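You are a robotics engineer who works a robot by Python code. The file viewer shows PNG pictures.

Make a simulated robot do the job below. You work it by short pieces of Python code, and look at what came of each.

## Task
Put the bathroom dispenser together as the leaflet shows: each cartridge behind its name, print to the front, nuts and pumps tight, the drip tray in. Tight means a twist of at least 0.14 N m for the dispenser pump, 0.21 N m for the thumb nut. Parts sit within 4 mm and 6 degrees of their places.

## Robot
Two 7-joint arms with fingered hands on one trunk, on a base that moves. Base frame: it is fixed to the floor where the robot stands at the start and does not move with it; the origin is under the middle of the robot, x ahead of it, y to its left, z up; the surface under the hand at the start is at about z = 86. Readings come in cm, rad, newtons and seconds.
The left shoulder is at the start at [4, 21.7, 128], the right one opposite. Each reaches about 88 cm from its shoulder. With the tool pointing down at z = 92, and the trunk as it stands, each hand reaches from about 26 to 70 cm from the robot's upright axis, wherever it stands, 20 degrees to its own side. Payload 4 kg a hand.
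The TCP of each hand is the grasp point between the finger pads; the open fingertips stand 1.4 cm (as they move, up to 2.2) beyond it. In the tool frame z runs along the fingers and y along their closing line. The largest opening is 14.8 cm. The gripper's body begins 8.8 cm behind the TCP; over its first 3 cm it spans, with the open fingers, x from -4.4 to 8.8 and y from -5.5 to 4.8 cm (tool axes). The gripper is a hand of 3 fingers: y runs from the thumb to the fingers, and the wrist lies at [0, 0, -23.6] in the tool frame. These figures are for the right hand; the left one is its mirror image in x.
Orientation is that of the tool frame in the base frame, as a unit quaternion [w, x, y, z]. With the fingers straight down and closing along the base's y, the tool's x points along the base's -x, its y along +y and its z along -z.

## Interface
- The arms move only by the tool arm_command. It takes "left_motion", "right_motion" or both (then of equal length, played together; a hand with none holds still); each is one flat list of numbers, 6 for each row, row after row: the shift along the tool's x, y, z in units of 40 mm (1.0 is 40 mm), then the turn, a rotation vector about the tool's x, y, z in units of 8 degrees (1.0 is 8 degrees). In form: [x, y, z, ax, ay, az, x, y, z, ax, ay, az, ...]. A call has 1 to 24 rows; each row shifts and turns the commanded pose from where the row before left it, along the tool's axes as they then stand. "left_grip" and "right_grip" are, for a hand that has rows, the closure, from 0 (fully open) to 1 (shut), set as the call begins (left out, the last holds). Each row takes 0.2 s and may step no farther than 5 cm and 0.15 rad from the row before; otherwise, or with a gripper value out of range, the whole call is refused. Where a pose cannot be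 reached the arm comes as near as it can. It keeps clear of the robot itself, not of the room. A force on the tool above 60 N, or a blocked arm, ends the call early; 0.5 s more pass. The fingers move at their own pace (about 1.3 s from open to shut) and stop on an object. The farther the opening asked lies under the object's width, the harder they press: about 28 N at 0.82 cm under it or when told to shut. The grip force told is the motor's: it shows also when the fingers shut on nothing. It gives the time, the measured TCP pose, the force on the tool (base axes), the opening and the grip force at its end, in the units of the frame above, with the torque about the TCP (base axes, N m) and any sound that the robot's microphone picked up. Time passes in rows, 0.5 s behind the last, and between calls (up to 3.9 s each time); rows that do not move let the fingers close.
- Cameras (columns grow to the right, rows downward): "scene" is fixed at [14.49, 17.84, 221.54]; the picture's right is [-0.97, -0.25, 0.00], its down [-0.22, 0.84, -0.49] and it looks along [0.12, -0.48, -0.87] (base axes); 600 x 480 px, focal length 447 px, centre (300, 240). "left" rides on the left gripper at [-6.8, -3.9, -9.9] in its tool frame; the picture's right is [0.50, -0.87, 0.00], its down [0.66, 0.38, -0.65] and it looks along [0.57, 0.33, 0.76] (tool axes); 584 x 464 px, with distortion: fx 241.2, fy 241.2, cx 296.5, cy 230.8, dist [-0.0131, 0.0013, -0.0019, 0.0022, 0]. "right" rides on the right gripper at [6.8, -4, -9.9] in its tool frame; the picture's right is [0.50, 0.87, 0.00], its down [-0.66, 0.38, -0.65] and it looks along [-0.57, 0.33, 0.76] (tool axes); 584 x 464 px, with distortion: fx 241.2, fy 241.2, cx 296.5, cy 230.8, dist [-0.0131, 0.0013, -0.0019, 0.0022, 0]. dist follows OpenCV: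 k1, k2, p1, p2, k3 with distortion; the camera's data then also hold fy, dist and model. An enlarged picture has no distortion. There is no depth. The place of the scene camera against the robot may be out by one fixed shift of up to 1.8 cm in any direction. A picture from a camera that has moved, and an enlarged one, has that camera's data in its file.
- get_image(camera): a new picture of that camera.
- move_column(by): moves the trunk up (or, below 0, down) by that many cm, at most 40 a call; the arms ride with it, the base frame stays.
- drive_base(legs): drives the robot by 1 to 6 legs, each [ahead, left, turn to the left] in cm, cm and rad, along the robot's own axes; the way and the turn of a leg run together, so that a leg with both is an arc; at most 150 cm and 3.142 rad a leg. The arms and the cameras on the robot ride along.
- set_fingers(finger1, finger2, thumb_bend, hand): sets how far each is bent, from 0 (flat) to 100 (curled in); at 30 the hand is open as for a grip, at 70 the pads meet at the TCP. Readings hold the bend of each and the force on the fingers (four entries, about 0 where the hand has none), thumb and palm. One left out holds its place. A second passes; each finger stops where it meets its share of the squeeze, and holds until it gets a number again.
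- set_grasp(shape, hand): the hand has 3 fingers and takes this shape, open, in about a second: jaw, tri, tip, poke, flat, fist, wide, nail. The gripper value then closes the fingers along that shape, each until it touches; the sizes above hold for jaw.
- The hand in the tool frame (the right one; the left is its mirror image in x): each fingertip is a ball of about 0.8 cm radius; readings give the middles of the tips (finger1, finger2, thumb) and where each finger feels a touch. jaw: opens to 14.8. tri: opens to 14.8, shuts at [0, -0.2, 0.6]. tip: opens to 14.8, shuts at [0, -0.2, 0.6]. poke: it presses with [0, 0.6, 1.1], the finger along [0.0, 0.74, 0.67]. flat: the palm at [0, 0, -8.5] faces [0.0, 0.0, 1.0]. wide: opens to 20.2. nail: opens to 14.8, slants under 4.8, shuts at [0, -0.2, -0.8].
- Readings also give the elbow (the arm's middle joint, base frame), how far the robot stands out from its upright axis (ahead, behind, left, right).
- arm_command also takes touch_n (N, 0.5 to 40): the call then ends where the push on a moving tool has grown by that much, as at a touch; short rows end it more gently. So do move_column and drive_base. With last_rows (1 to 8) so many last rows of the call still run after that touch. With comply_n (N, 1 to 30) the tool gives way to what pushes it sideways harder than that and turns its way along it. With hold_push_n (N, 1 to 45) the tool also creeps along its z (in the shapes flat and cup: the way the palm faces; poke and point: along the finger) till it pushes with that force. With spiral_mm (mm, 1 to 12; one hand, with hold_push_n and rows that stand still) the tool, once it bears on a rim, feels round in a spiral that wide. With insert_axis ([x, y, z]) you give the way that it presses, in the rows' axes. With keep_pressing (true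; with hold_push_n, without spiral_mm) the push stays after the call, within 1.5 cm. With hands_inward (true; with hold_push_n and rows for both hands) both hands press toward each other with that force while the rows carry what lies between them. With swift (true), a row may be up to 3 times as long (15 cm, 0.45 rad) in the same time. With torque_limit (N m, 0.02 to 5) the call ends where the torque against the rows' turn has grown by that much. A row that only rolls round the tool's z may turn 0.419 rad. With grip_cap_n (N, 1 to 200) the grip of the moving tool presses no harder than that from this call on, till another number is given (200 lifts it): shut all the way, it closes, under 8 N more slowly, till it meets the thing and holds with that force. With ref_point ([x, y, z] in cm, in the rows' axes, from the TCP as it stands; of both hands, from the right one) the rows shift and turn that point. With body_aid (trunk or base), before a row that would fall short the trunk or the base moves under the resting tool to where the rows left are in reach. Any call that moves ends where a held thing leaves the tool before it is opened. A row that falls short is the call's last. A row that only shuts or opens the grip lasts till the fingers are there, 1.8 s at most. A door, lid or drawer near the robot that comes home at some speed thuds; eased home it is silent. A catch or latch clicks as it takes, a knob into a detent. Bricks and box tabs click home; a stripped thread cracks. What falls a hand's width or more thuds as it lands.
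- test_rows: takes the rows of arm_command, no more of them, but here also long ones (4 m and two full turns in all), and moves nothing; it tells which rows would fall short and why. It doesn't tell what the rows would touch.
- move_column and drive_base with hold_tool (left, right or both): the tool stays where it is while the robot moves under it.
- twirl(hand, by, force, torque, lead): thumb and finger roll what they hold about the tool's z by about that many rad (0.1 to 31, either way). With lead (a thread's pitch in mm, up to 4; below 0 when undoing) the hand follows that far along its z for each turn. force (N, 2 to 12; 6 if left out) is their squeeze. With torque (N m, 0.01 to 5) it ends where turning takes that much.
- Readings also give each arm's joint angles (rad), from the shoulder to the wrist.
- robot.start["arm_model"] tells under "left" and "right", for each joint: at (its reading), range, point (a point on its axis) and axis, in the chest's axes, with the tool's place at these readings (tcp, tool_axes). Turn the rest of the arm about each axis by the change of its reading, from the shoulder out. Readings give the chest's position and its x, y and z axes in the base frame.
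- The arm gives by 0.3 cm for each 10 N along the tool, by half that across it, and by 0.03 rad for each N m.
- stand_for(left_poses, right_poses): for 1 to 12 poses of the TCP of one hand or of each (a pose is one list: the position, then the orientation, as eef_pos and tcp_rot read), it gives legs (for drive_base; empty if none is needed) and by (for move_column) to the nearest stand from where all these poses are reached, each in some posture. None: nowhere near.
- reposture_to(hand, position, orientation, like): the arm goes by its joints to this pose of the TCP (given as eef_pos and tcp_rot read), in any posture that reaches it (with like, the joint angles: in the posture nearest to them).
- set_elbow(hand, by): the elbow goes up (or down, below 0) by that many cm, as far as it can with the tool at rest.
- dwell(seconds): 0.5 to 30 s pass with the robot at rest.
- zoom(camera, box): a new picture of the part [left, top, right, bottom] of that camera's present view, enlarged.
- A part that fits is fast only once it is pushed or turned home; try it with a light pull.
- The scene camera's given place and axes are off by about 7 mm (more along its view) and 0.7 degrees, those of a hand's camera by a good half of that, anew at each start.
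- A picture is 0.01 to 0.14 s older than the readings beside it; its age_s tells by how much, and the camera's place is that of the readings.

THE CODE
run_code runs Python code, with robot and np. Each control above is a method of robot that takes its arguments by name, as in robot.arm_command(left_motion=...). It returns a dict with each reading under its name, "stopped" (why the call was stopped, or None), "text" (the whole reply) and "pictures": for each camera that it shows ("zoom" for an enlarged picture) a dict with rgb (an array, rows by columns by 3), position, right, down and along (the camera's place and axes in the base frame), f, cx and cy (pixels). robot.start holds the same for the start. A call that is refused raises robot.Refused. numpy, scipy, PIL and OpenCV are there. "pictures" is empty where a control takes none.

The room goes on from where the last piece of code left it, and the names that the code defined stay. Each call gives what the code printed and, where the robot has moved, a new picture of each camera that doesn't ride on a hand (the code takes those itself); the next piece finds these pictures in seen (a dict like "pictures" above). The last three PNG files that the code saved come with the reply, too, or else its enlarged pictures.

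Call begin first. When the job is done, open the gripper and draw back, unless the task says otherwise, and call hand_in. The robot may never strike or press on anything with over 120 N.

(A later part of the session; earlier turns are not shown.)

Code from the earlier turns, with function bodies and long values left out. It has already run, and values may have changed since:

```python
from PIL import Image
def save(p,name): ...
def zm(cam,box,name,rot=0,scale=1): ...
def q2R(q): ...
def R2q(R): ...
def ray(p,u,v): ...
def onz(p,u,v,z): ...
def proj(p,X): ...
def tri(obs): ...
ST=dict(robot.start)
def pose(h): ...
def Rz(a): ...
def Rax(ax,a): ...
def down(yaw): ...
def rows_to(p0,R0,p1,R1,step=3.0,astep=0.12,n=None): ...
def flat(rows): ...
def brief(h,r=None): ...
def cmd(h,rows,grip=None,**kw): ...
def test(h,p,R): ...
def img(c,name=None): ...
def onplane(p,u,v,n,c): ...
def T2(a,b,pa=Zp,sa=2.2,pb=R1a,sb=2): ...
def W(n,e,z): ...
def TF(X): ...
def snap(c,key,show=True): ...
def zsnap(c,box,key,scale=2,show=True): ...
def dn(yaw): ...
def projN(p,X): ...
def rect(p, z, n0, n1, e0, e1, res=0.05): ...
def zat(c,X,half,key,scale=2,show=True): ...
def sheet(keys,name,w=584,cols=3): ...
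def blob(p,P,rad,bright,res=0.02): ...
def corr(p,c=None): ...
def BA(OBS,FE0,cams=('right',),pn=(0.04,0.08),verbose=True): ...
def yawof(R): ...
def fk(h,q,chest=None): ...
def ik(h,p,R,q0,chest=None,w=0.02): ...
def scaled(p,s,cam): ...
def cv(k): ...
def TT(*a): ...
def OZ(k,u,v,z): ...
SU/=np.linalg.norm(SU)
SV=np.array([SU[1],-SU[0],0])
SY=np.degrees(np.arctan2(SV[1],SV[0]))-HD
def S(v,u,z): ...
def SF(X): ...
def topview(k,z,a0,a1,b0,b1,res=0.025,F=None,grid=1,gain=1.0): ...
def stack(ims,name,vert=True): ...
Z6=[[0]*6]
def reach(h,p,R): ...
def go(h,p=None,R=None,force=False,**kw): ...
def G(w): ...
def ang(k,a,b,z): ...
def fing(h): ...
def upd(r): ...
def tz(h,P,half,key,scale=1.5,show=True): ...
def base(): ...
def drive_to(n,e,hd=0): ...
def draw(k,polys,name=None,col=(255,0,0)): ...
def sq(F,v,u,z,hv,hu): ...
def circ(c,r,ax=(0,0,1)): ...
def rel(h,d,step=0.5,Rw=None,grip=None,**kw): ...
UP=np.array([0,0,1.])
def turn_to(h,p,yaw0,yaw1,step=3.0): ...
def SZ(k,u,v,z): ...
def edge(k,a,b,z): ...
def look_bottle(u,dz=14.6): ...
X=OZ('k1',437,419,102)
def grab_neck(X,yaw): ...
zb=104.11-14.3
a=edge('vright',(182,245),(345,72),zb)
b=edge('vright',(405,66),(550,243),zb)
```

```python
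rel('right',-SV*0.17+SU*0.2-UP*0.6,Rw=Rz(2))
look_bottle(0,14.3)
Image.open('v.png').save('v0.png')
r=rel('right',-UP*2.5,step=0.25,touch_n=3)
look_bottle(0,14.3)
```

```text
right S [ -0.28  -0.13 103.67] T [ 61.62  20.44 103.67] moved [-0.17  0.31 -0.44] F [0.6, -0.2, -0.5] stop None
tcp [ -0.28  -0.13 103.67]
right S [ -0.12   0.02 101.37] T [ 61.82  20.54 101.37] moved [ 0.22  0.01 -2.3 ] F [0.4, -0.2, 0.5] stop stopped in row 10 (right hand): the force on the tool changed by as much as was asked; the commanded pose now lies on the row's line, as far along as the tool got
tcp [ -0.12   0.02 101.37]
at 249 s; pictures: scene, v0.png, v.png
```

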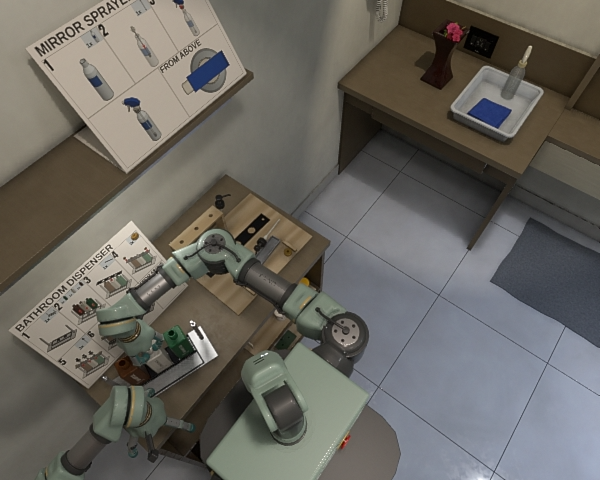

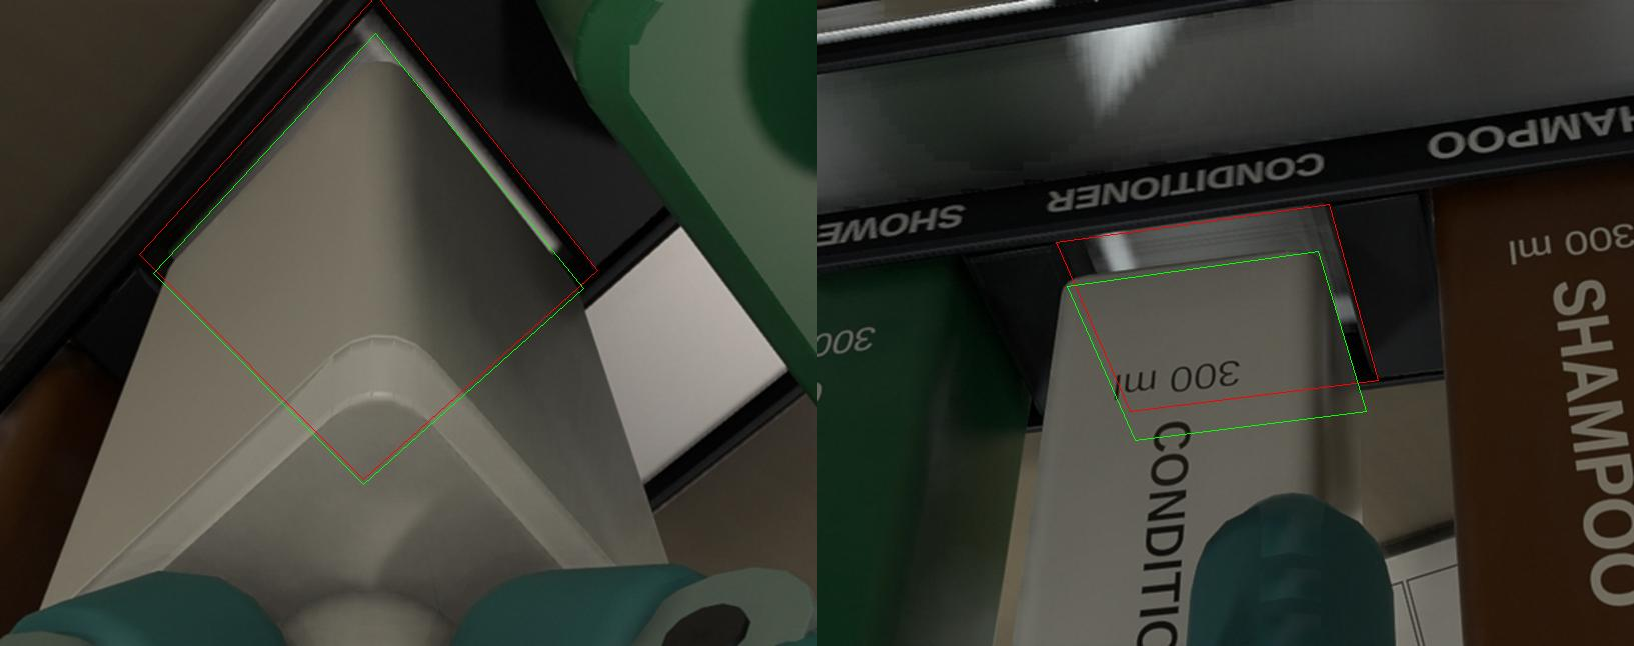

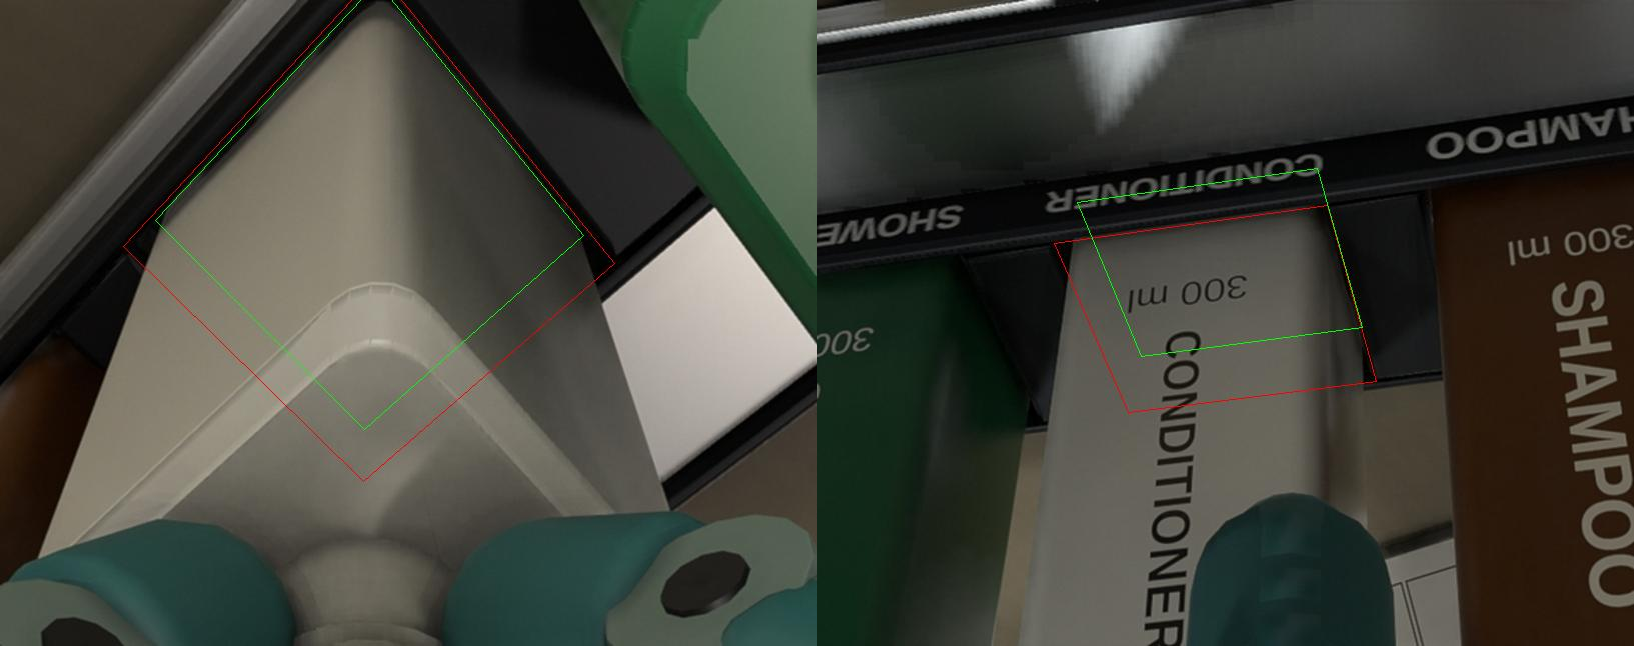

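```python
cmd('right',Z6*3,G(3.6))
rel('right',UP*6,step=1.5)
go('left',W(44,42,113),dn(190))
go('right',S(-7,0,112),dn(SY-30),grip=0)
zat('right',S(0,0,101),150,'n1',2.5,False); draw('n1',[circ(S(0,u,102.1),0.9) for u in(-7.4,0,7.4)]+[circ(S(0,u,101.45),0.35) for u in(-13.5,13.5)])
```

```text
right S [ -0.19   0.01 107.45] T [ 61.75  20.55 107.45] moved [-0.01  0.09  6.07] F [0.1, 0.3, 0.2] stop None
left p [ 56.52  21.71 112.84] z [-0.  0. -1.] y [-0.22 -0.98  0.  ] F [0.2, 0.4, 0.6] T [0.02, -0.01, -0.02] w 14.81 gf 0.2 stop None
   err [-0.28 -0.06 -0.16] deg 0.12
right p [ 59.73  -0.44 111.94] z [-0. -0. -1.] y [ 0.95  0.32 -0.  ] F [-0.4, -0.5, -0.3] T [0.01, 0.03, 0.01] w 14.65 gf 0.0 stop None
   err [-0.03 -0.03 -0.06] deg 0.26
at 258 s; pictures: scene, n1.png
```

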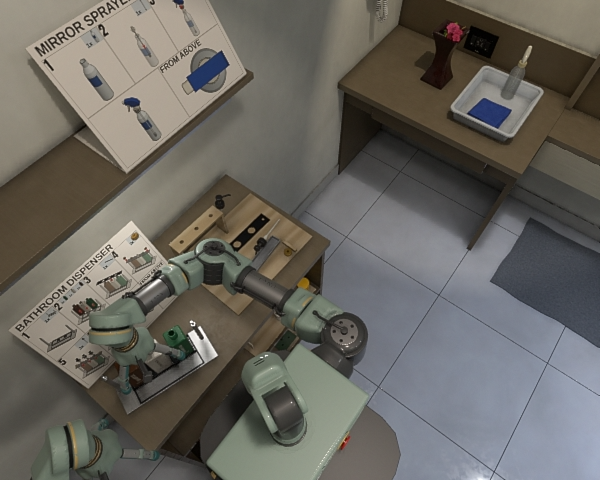

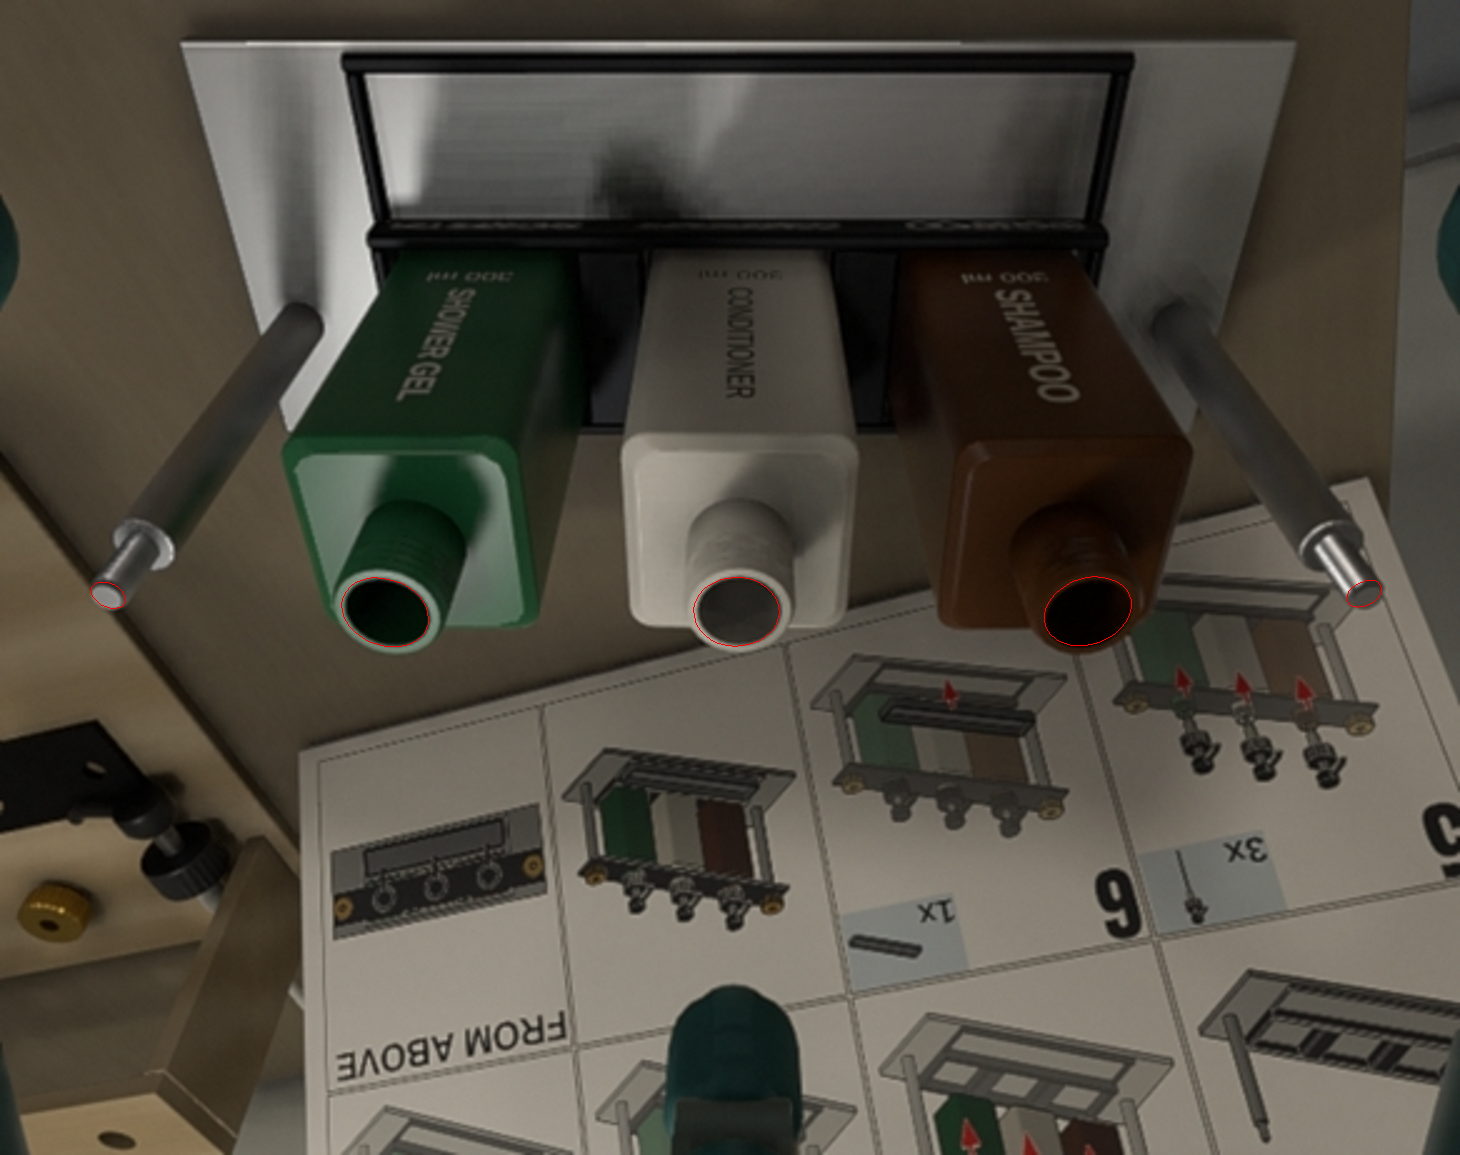

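```python
go('right',W(56,4,113),dn(0))
drive_to(13,-17)
go('right',W(66,-36,106),dn(0))
snap('right','p0',False)
zat('right',W(71,-33,87),150,'p1',2)
print(OZ('Zq',1062,427,86.9),OZ('Zq',1178,457,86.1))
```

```text
right p [ 53.37 -18.07 112.89] z [ 0.01  0.01 -1.  ] y [0.39 0.92 0.01] F [0.0, -0.2, 0.4] T [0.04, 0.0, 0.02] w 14.65 gf 0.1 stop None
   err [ 0.16 -0.15 -0.11] deg 0.51
base [ 13.16 -17.46   0.07] None [52.0, 27.6, 59.5, 44.2]
right p [ 47.16 -59.11 105.82] z [ 0.  0. -1.] y [0.39 0.92 0.  ] F [-0.2, -0.5, -0.7] T [-0.01, -0.04, 0.05] w 14.65 gf 0.0 stop None
   err [ 0.17 -0.43 -0.18] deg 0.33
[ 51.95 -42.52  86.9 ] [ 45.97 -45.18  86.1 ]
at 265 s; pictures: scene, p1.png
```

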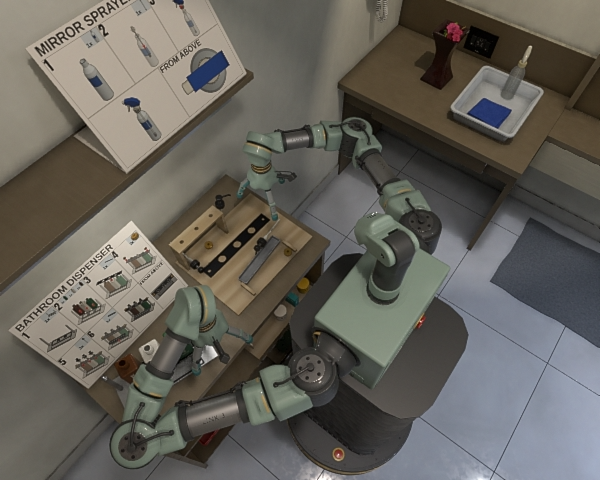

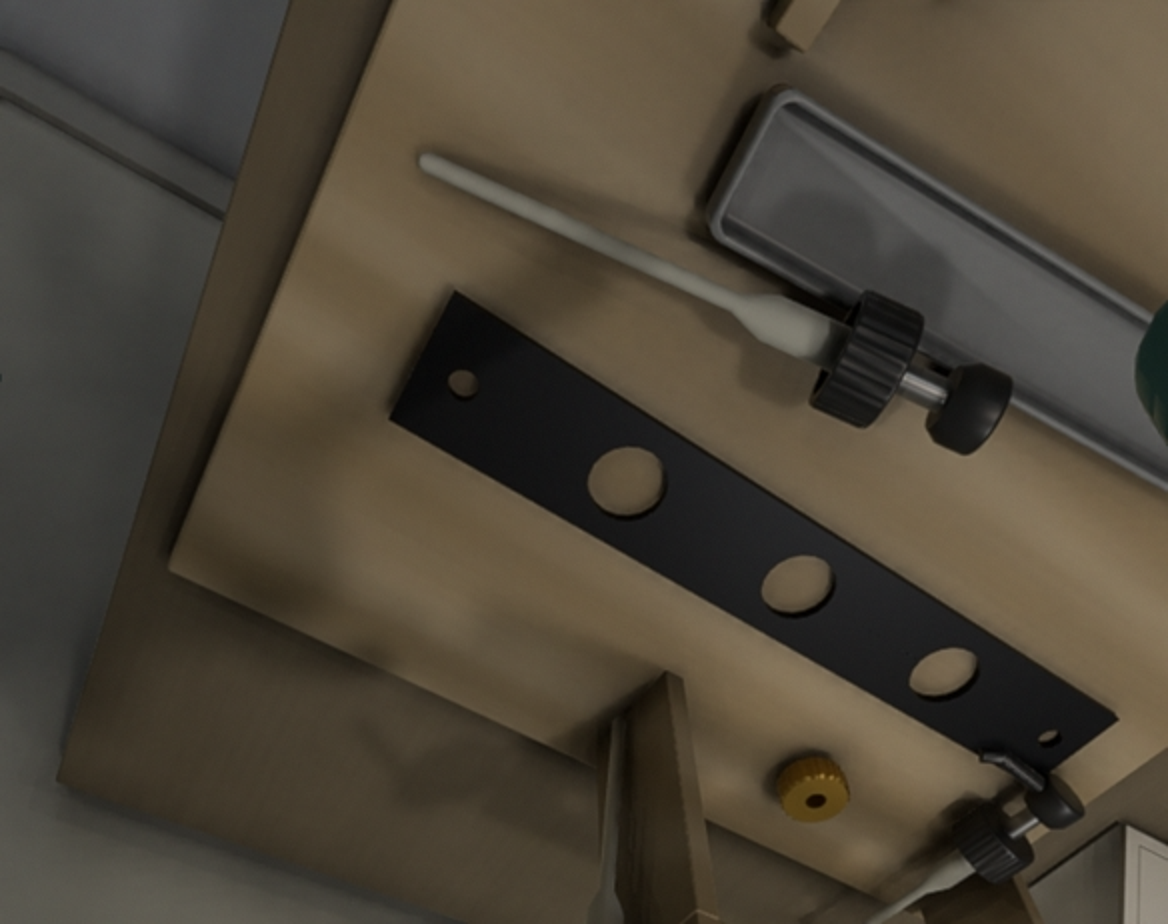

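```python
print(OZ('p1',626,481,87.1),OZ('p1',798,585,87.1),OZ('p1',170,570,86.9),OZ('p1',390,0,86.9),OZ('p1',290,0,86.1))
go('right',W(68,-35,104),dn(60),grip=1.0,grip_cap_n=4)
go('right',W(70.75,-33.5,100),dn(60))
go('right',W(70.77,-31.63,90.5),dn(60),step=1.5,touch_n=3)
zat('right',W(70.77,-31.63,88),120,'k1',1.5,False); draw('k1',[circ(W(70.77,-31.63,87.25),1.275)])
zsnap('scene',[200,175,300,275],'k2',1.5)
```

```text
[ 70.7  -31.68  87.1 ] [ 71.04 -24.22  87.1 ] [ 81.71 -43.9   86.9 ] [ 62.93 -43.28  86.9 ] [ 64.26 -45.54  86.1 ]
right p [ 49.25 -58.49 104.15] z [ 0.  0. -1.] y [-0.61  0.8   0.  ] F [0.6, -0.4, 0.4] T [-0.04, 0.03, -0.01] w 9.08 gf 0.0 stop None
   err [0.02 0.04 0.15] deg 0.04
right p [ 52.36 -57.96  99.91] z [-0. -0. -1.] y [-0.61  0.8   0.  ] F [-0.8, 0.6, -0.4] T [-0.01, -0.01, 0.02] w 5.78 gf 0.1 stop None
   err [ 0.02  0.25 -0.09] deg 0.12
right p [ 53.09 -56.78  90.61] z [-0.  0. -1.] y [-0.61  0.8   0.  ] F [0.0, 1.3, 0.8] T [-0.02, 0.02, -0.04] w 0.0 gf 4.0 stop None
   err [ 0.01 -0.29  0.11] deg 0.12
at 273 s; pictures: scene, k1.png, k2.png
```

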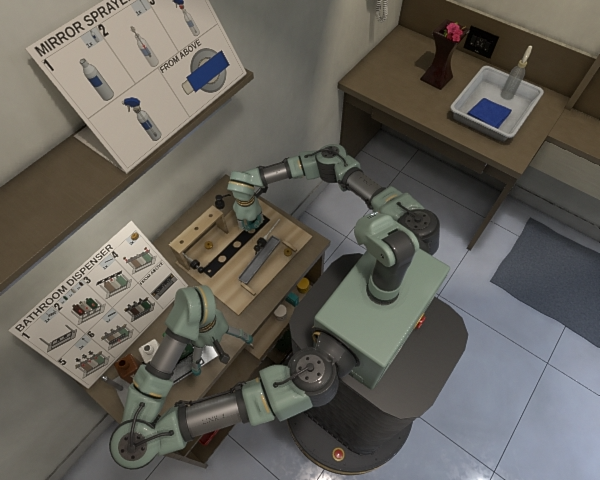

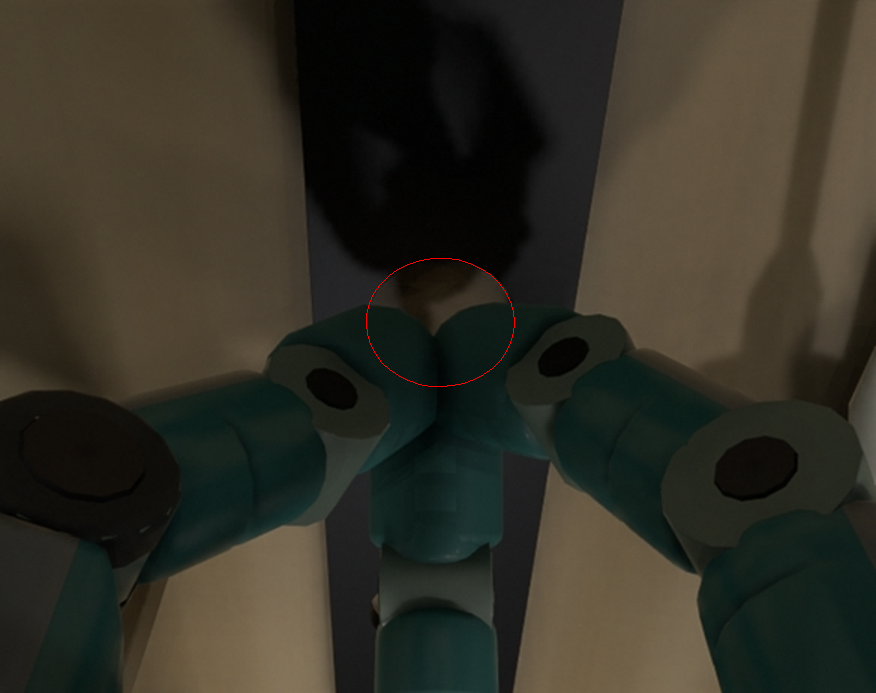

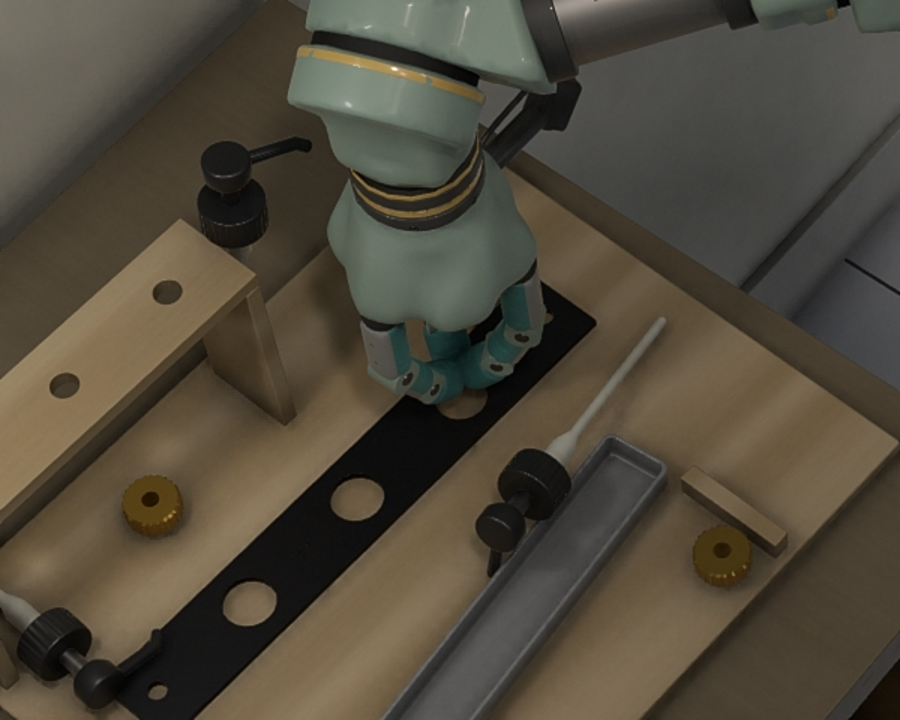

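```python
p=TF(pose('right')[0]); rel('right',W(70.75-p[0],-31.65-p[1],-1))
r=rel('right',-UP*1.6,step=0.15,touch_n=2); fing('right')
z_t=pose('right')[0][2]
r=rel('right',W(-0.25,-4,0),step=0.4,hold_push_n=2.5); fing('right'); print(r['text'].split('\n')[-8:])
zsnap('scene',[180,180,300,290],'k2',1.5)
```

```text
right S [ 24.78 -46.75  89.58] T [ 70.8  -31.68  89.58] moved [ 0.    0.23 -1.03] F [0.3, 0.5, 0.3] stop None
right S [ 24.6  -46.69  88.62] T [ 70.66 -31.57  88.62] moved [-0.09  0.16 -0.96] F [-0.2, 0.2, -0.3] stop stopped in row 9 (right hand): the force on the tool changed by as much as was asked; the commanded pose now lies on the row's line, as far along as the tool got
{'bend': [70.0, 70.0, 70.0], 'finger forces': [0.0, 0.0, 0.0, 0.1, 0.0, 0.0], 'fingertips': [[0.6, 0.31, 0.71], [-0.7, 0.3, 0.75], [0.08, -0.82, 0.73]]}
right S [ 25.61 -50.53  88.55] T [ 70.41 -35.53  88.55] moved [-1.76 -3.56 -0.07] F [0.7, 1.7, 3.6] stop None
{'bend': [70.0, 70.0, 70.0], 'finger forces': [0.1, 0.0, 0.1, 0.0, 0.0, 0.0], 'fingertips': [[0.53, 0.3, 0.68], [-0.7, 0.3, 0.75], [0.02, -0.69, 0.6]]}
['right_joint angles: [1.281, 0.485, -1.566, 1.286, -2.278, 1.639, 0.85]', 'right_elbow: [24.79, -68.25, 117.99]', "right joints allow a turn about the tool's z of: [2.443, -4.014]", 'trunk travel left (down, up): [-45.0, 5.6]', 'robot x, y, heading: [5.4, -21.21, -0.395]', 'stands out: [62.7, 27.6, 59.2, 42.7]', 'chest position: [5.75, -21.1, 127.98]', 'chest axes: [[0.9219, -0.3873, -0.0039], [0.3873, 0.9219, -0.001], [0.004, -0.0006, 1.0]]']
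at 279 s; pictures: scene, k2.png
```

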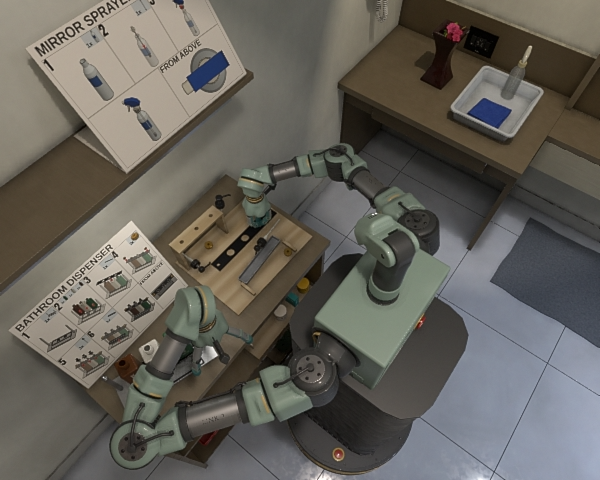

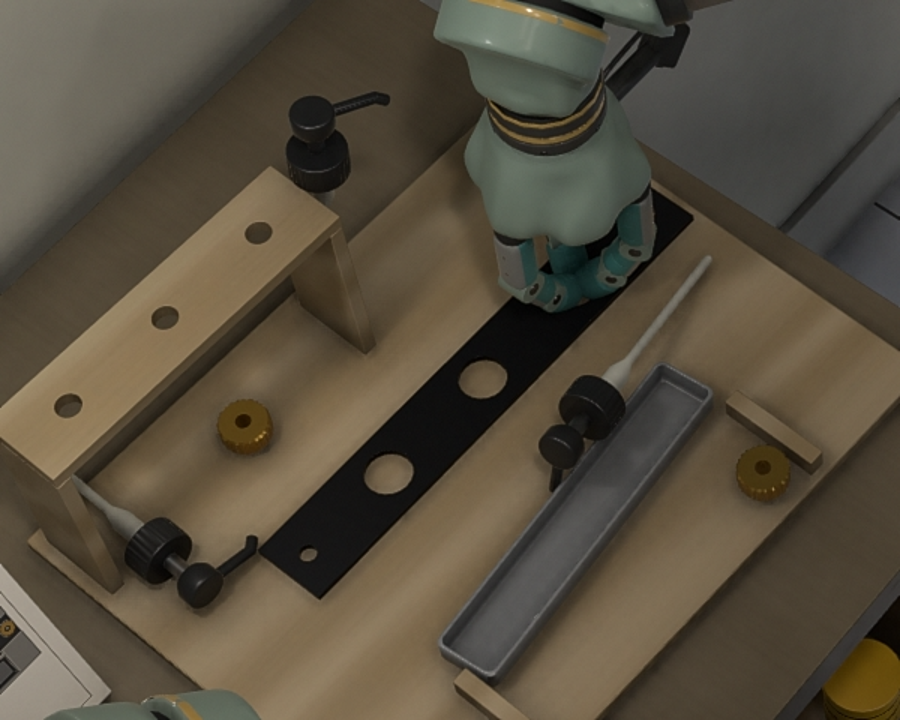

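```python
r=rel('right',W(0.0,-5.8,0),step=0.4,hold_push_n=2.5)
rel('right',UP*4,step=0.7)
zat('right',W(70.6,-34,87),120,'k1',1.5)
zsnap('scene',[200,170,320,280],'k2',1.5)
```

```text
right S [ 27.38 -56.27  88.52] T [ 70.28 -41.53  88.52] moved [-2.43 -5.49 -0.03] F [1.3, 1.7, 2.7] stop None
right S [ 27.38 -56.43  92.32] T [ 70.24 -41.68  92.32] moved [-0.1  -0.12  3.8 ] F [-0.7, 0.3, 0.2] stop None
at 285 s; pictures: scene, k1.png, k2.png
```

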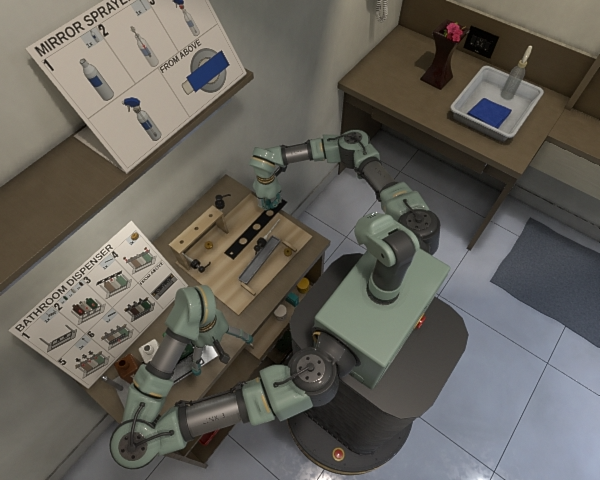

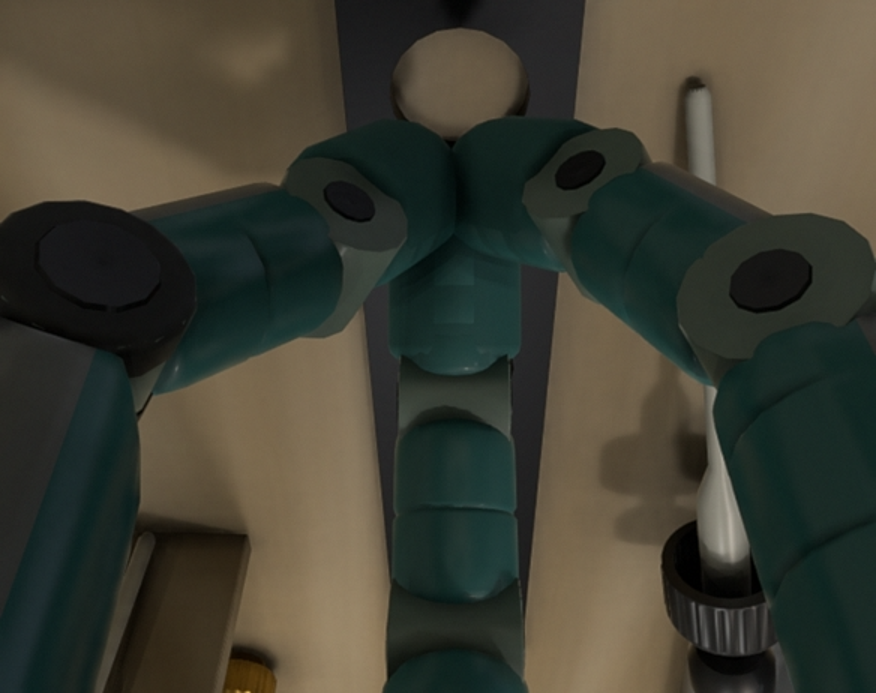

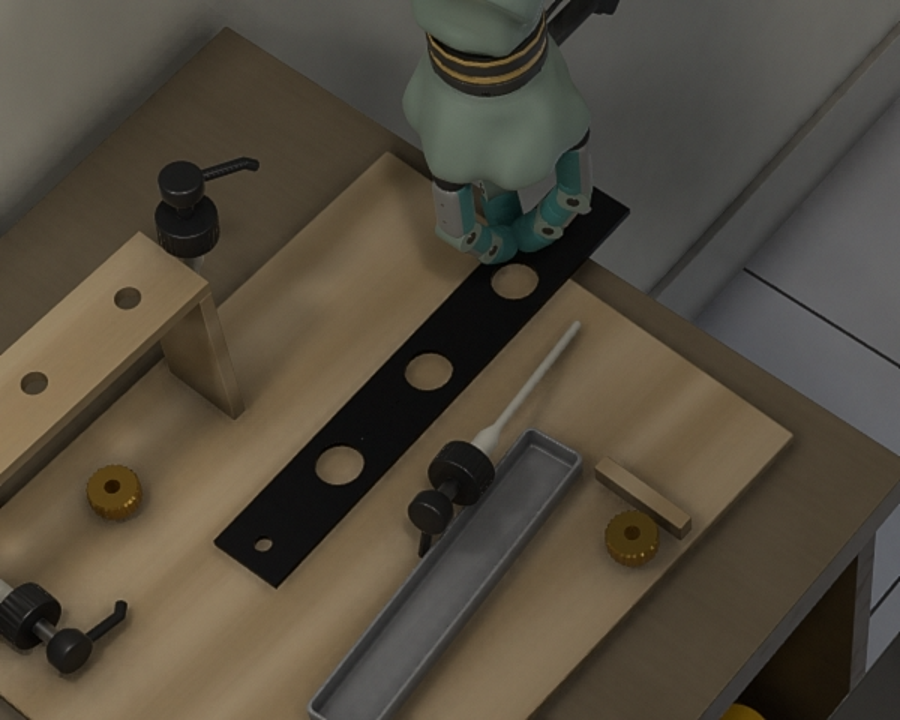

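```python
h3=OZ('k2',429,371,87.1); print(h3,OZ('k2',514,281,87.1),OZ('k1',460,84,87.1),OZ('k2',263,544,87.1))
go('right',W(h3[0],h3[1],90.3),dn(60),step=1.5)
p=TF(pose('right')[0]); rel('right',W(h3[0]-p[0],h3[1]-p[1],-0.8))
r=rel('right',-UP*1.4,step=0.15,touch_n=2)
p=TF(pose('right')[0])
r=rel('right',W(-0.2,-41.4-p[1],0),step=0.4,hold_push_n=2.0)
rel('right',UP*4,step=0.7)
go('right',W(68,-47,99),dn(0),grip=G(8),grip_cap_n=15)
zat('right',W(70.4,-44,87),140,'k1',2)
zsnap('scene',[200,160,320,270],'k2',1.5)
```

```text
[ 70.24 -33.93  87.1 ] [ 70.24 -41.28  87.1 ] [ 70.13 -41.34  87.1 ] [ 70.34 -20.42  87.1 ]
right p [ 51.79 -58.33  90.46] z [ 0.  0. -1.] y [-0.61  0.8   0.  ] F [0.3, 1.6, 0.7] T [0.01, -0.03, 0.01] w 0.0 gf 3.4 stop None
   err [0.09 0.08 0.16] deg 0.00
right S [ 24.81 -49.05  89.59] T [ 70.11 -33.88  89.59] moved [-0.18  0.02 -0.87] F [-0.3, 0.6, -0.1] stop None
right S [ 24.95 -48.94  88.63] T [ 70.28 -33.81  88.63] moved [ 0.18  0.   -0.96] F [0.1, -0.4, 1.3] stop stopped in row 10 (right hand): the force on the tool changed by as much as was asked; the commanded pose now lies on the row's line, as far along as the tool got
right S [ 27.02 -56.25  88.51] T [ 69.96 -41.4   88.51] moved [-3.23 -6.88 -0.12] F [-0.4, 0.5, 2.6] stop None
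right S [ 26.97 -56.27  92.63] T [ 69.9  -41.4   92.63] moved [-0.05  0.02  4.12] F [-0.5, -0.2, -0.3] stop None
right p [ 44.48 -69.46  98.8 ] z [ 0. -0. -1.] y [0.39 0.92 0.  ] F [-0.8, -0.3, 0.0] T [0.0, -0.01, 0.05] w 7.97 gf 0.1 stop None
   err [-0.12  0.14 -0.2 ] deg 0.18
at 298 s; pictures: scene, k1.png, k2.png
```

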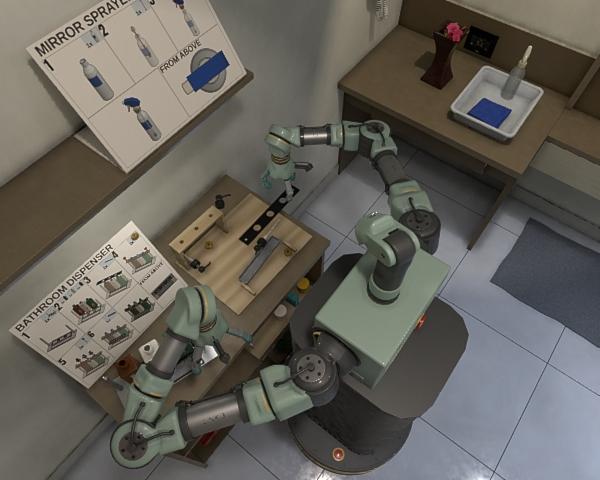

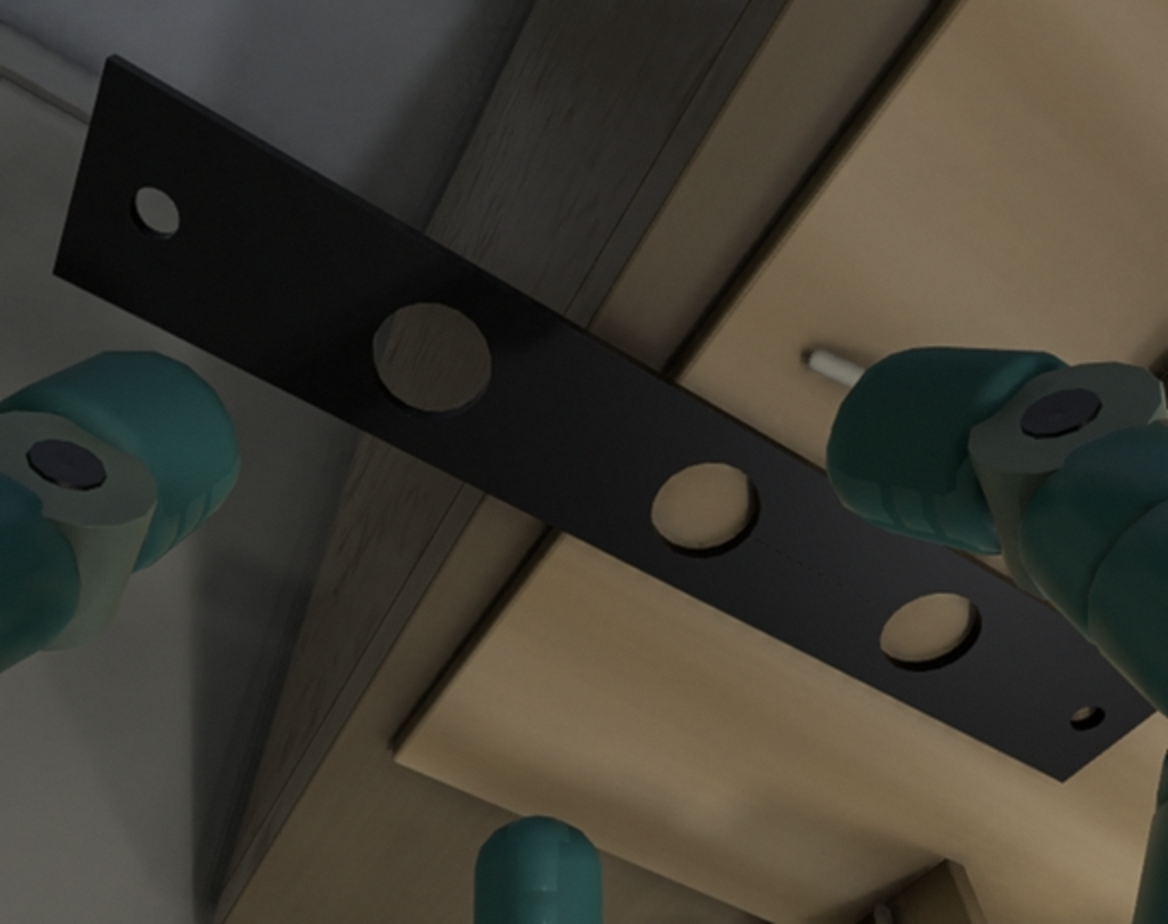

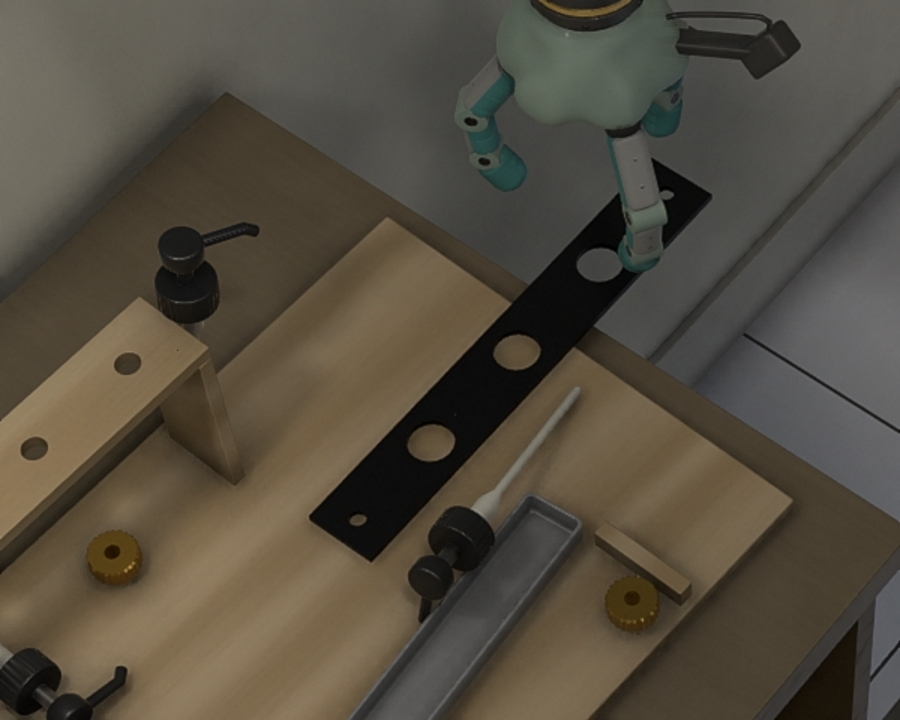

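```python
hs=[OZ('k1',u,v,87.08) for u,v in [(157,209),(432,356),(703,506),(927,627),(1086,714)]]; print(np.array(hs))
co=np.polyfit([h[1] for h in hs],[h[0] for h in hs],1); pa=-np.degrees(np.arctan(co[0])); print('plate yaw',pa,'board edge',OZ('k1',680,382,86.9),OZ('k1',562,532,86.9))
e0=-48.1; n0=np.polyval(co,e0)-1.05; print(n0)
go('right',W(n0,e0,93),dn(90+pa),grip=G(7.4))
go('right',W(n0,e0,89.8),dn(90+pa),step=1)
zat('right',W(n0,e0,87),150,'k1',1.5)
zsnap('scene',[230,160,330,250],'k2',1.5); fing('right')
```

```text
[[ 69.78 -54.53  87.08]
 [ 69.78 -48.46  87.08]
 [ 69.89 -41.08  87.08]
 [ 69.93 -33.66  87.08]
 [ 69.99 -27.39  87.08]]
plate yaw -0.4619422128434773 board edge [ 67.63 -43.32  86.9 ] [ 72.32 -43.64  86.9 ]
68.76615724956449
right p [ 45.1  -71.11  93.16] z [-0. -0. -1.] y [-0.92  0.39  0.  ] F [0.3, 0.3, 0.3] T [0.01, -0.05, 0.01] w 7.31 gf 0.1 stop None
   err [ 0.22 -0.2   0.16] deg 0.27
right p [ 44.82 -70.81  89.8 ] z [-0.01  0.   -1.  ] y [-0.92  0.4   0.01] F [-0.5, 0.4, 0.8] T [-0.01, 0.01, 0.03] w 7.31 gf 0.1 stop None
   err [-0.06  0.1   0.  ] deg 0.48
{'bend': [50.0, 50.0, 50.0], 'finger forces': [0.0, 0.0, 0.0, 0.0, 0.1, 0.1], 'fingertips': [[3.85, 2.22, 0.63], [-3.9, 2.3, 0.67], [0.0, -4.48, 0.57]]}
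at 303 s; pictures: scene, k1.png, k2.png
```

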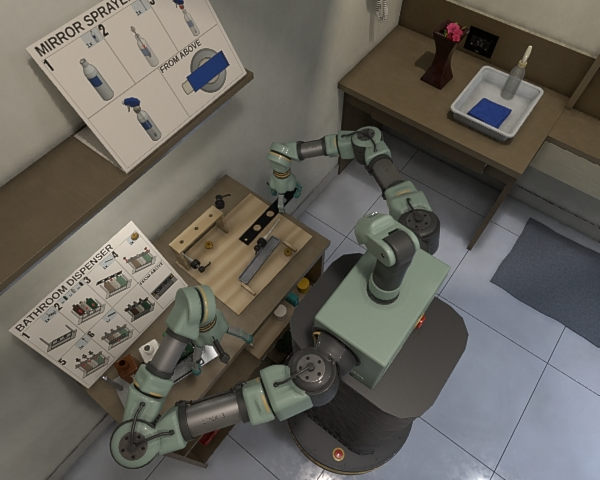

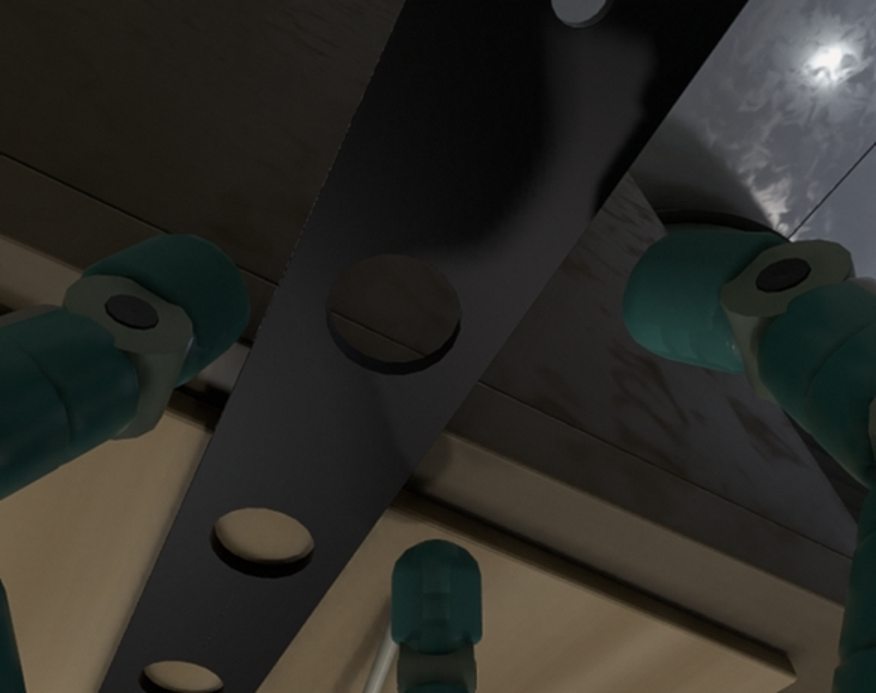

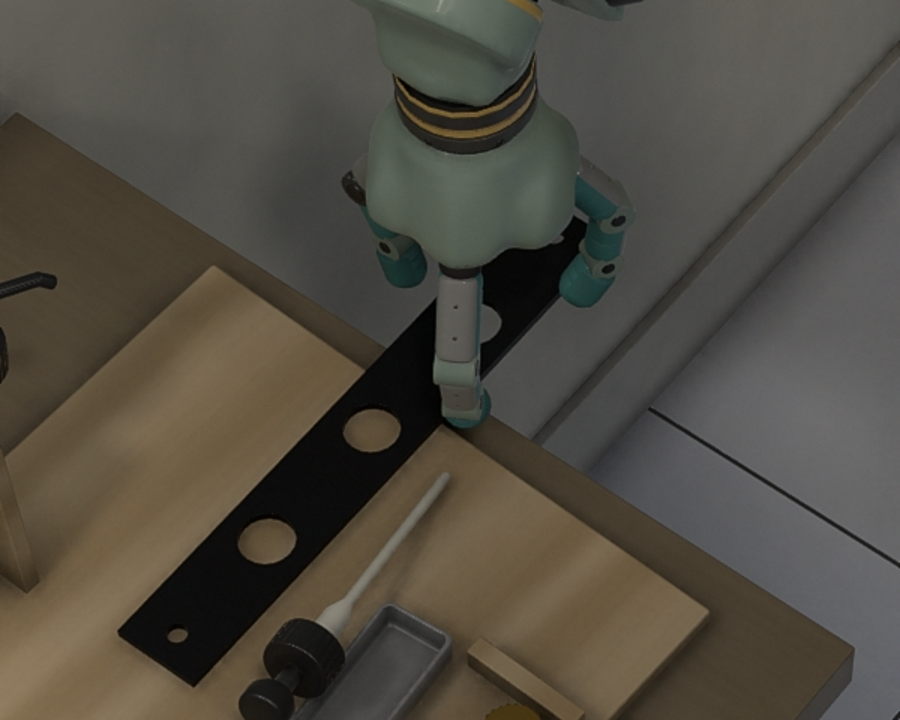

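```python
h2=OZ('k1',394,307,87.08); print(h2,OZ('k1',262,536,87.08),TF(pose('right')[0]))
cmd('right',Z6*2,G(8.0))
p=TF(pose('right')[0]); rel('right',W(h2[0]-1.15-p[0],-48.55-p[1],-0.6))
p=TF(pose('right')[0]); r=rel('right',W(h2[0]-1.15-p[0],-48.55-p[1],87.72-p[2]),step=0.15,touch_n=1.5)
fing('right')
zat('right',W(n0,e0,87),150,'k1',1.5)
zsnap('scene',[240,170,320,240],'k2',1.5)
```

```text
[ 70.06 -48.53  87.08] [ 70.11 -41.04  87.08] [ 68.67 -48.03  89.8 ]
right S [ 28.16 -63.39  89.11] T [ 68.79 -48.54  89.11] moved [-0.07 -0.52 -0.69] F [0.2, 1.1, -0.1] stop None
right S [ 28.53 -63.4   87.7 ] T [ 69.15 -48.67  87.7 ] moved [ 0.28 -0.25 -1.41] F [0.4, 0.7, 1.0] stop None
{'bend': [48.0, 48.0, 48.0], 'finger forces': [0.1, 0.0, 0.1, 0.0, 0.0, 0.0], 'fingertips': [[4.07, 2.35, 0.63], [-4.17, 2.46, 0.61], [0.05, -4.81, 0.57]]}
at 307 s; pictures: scene, k1.png, k2.png
```

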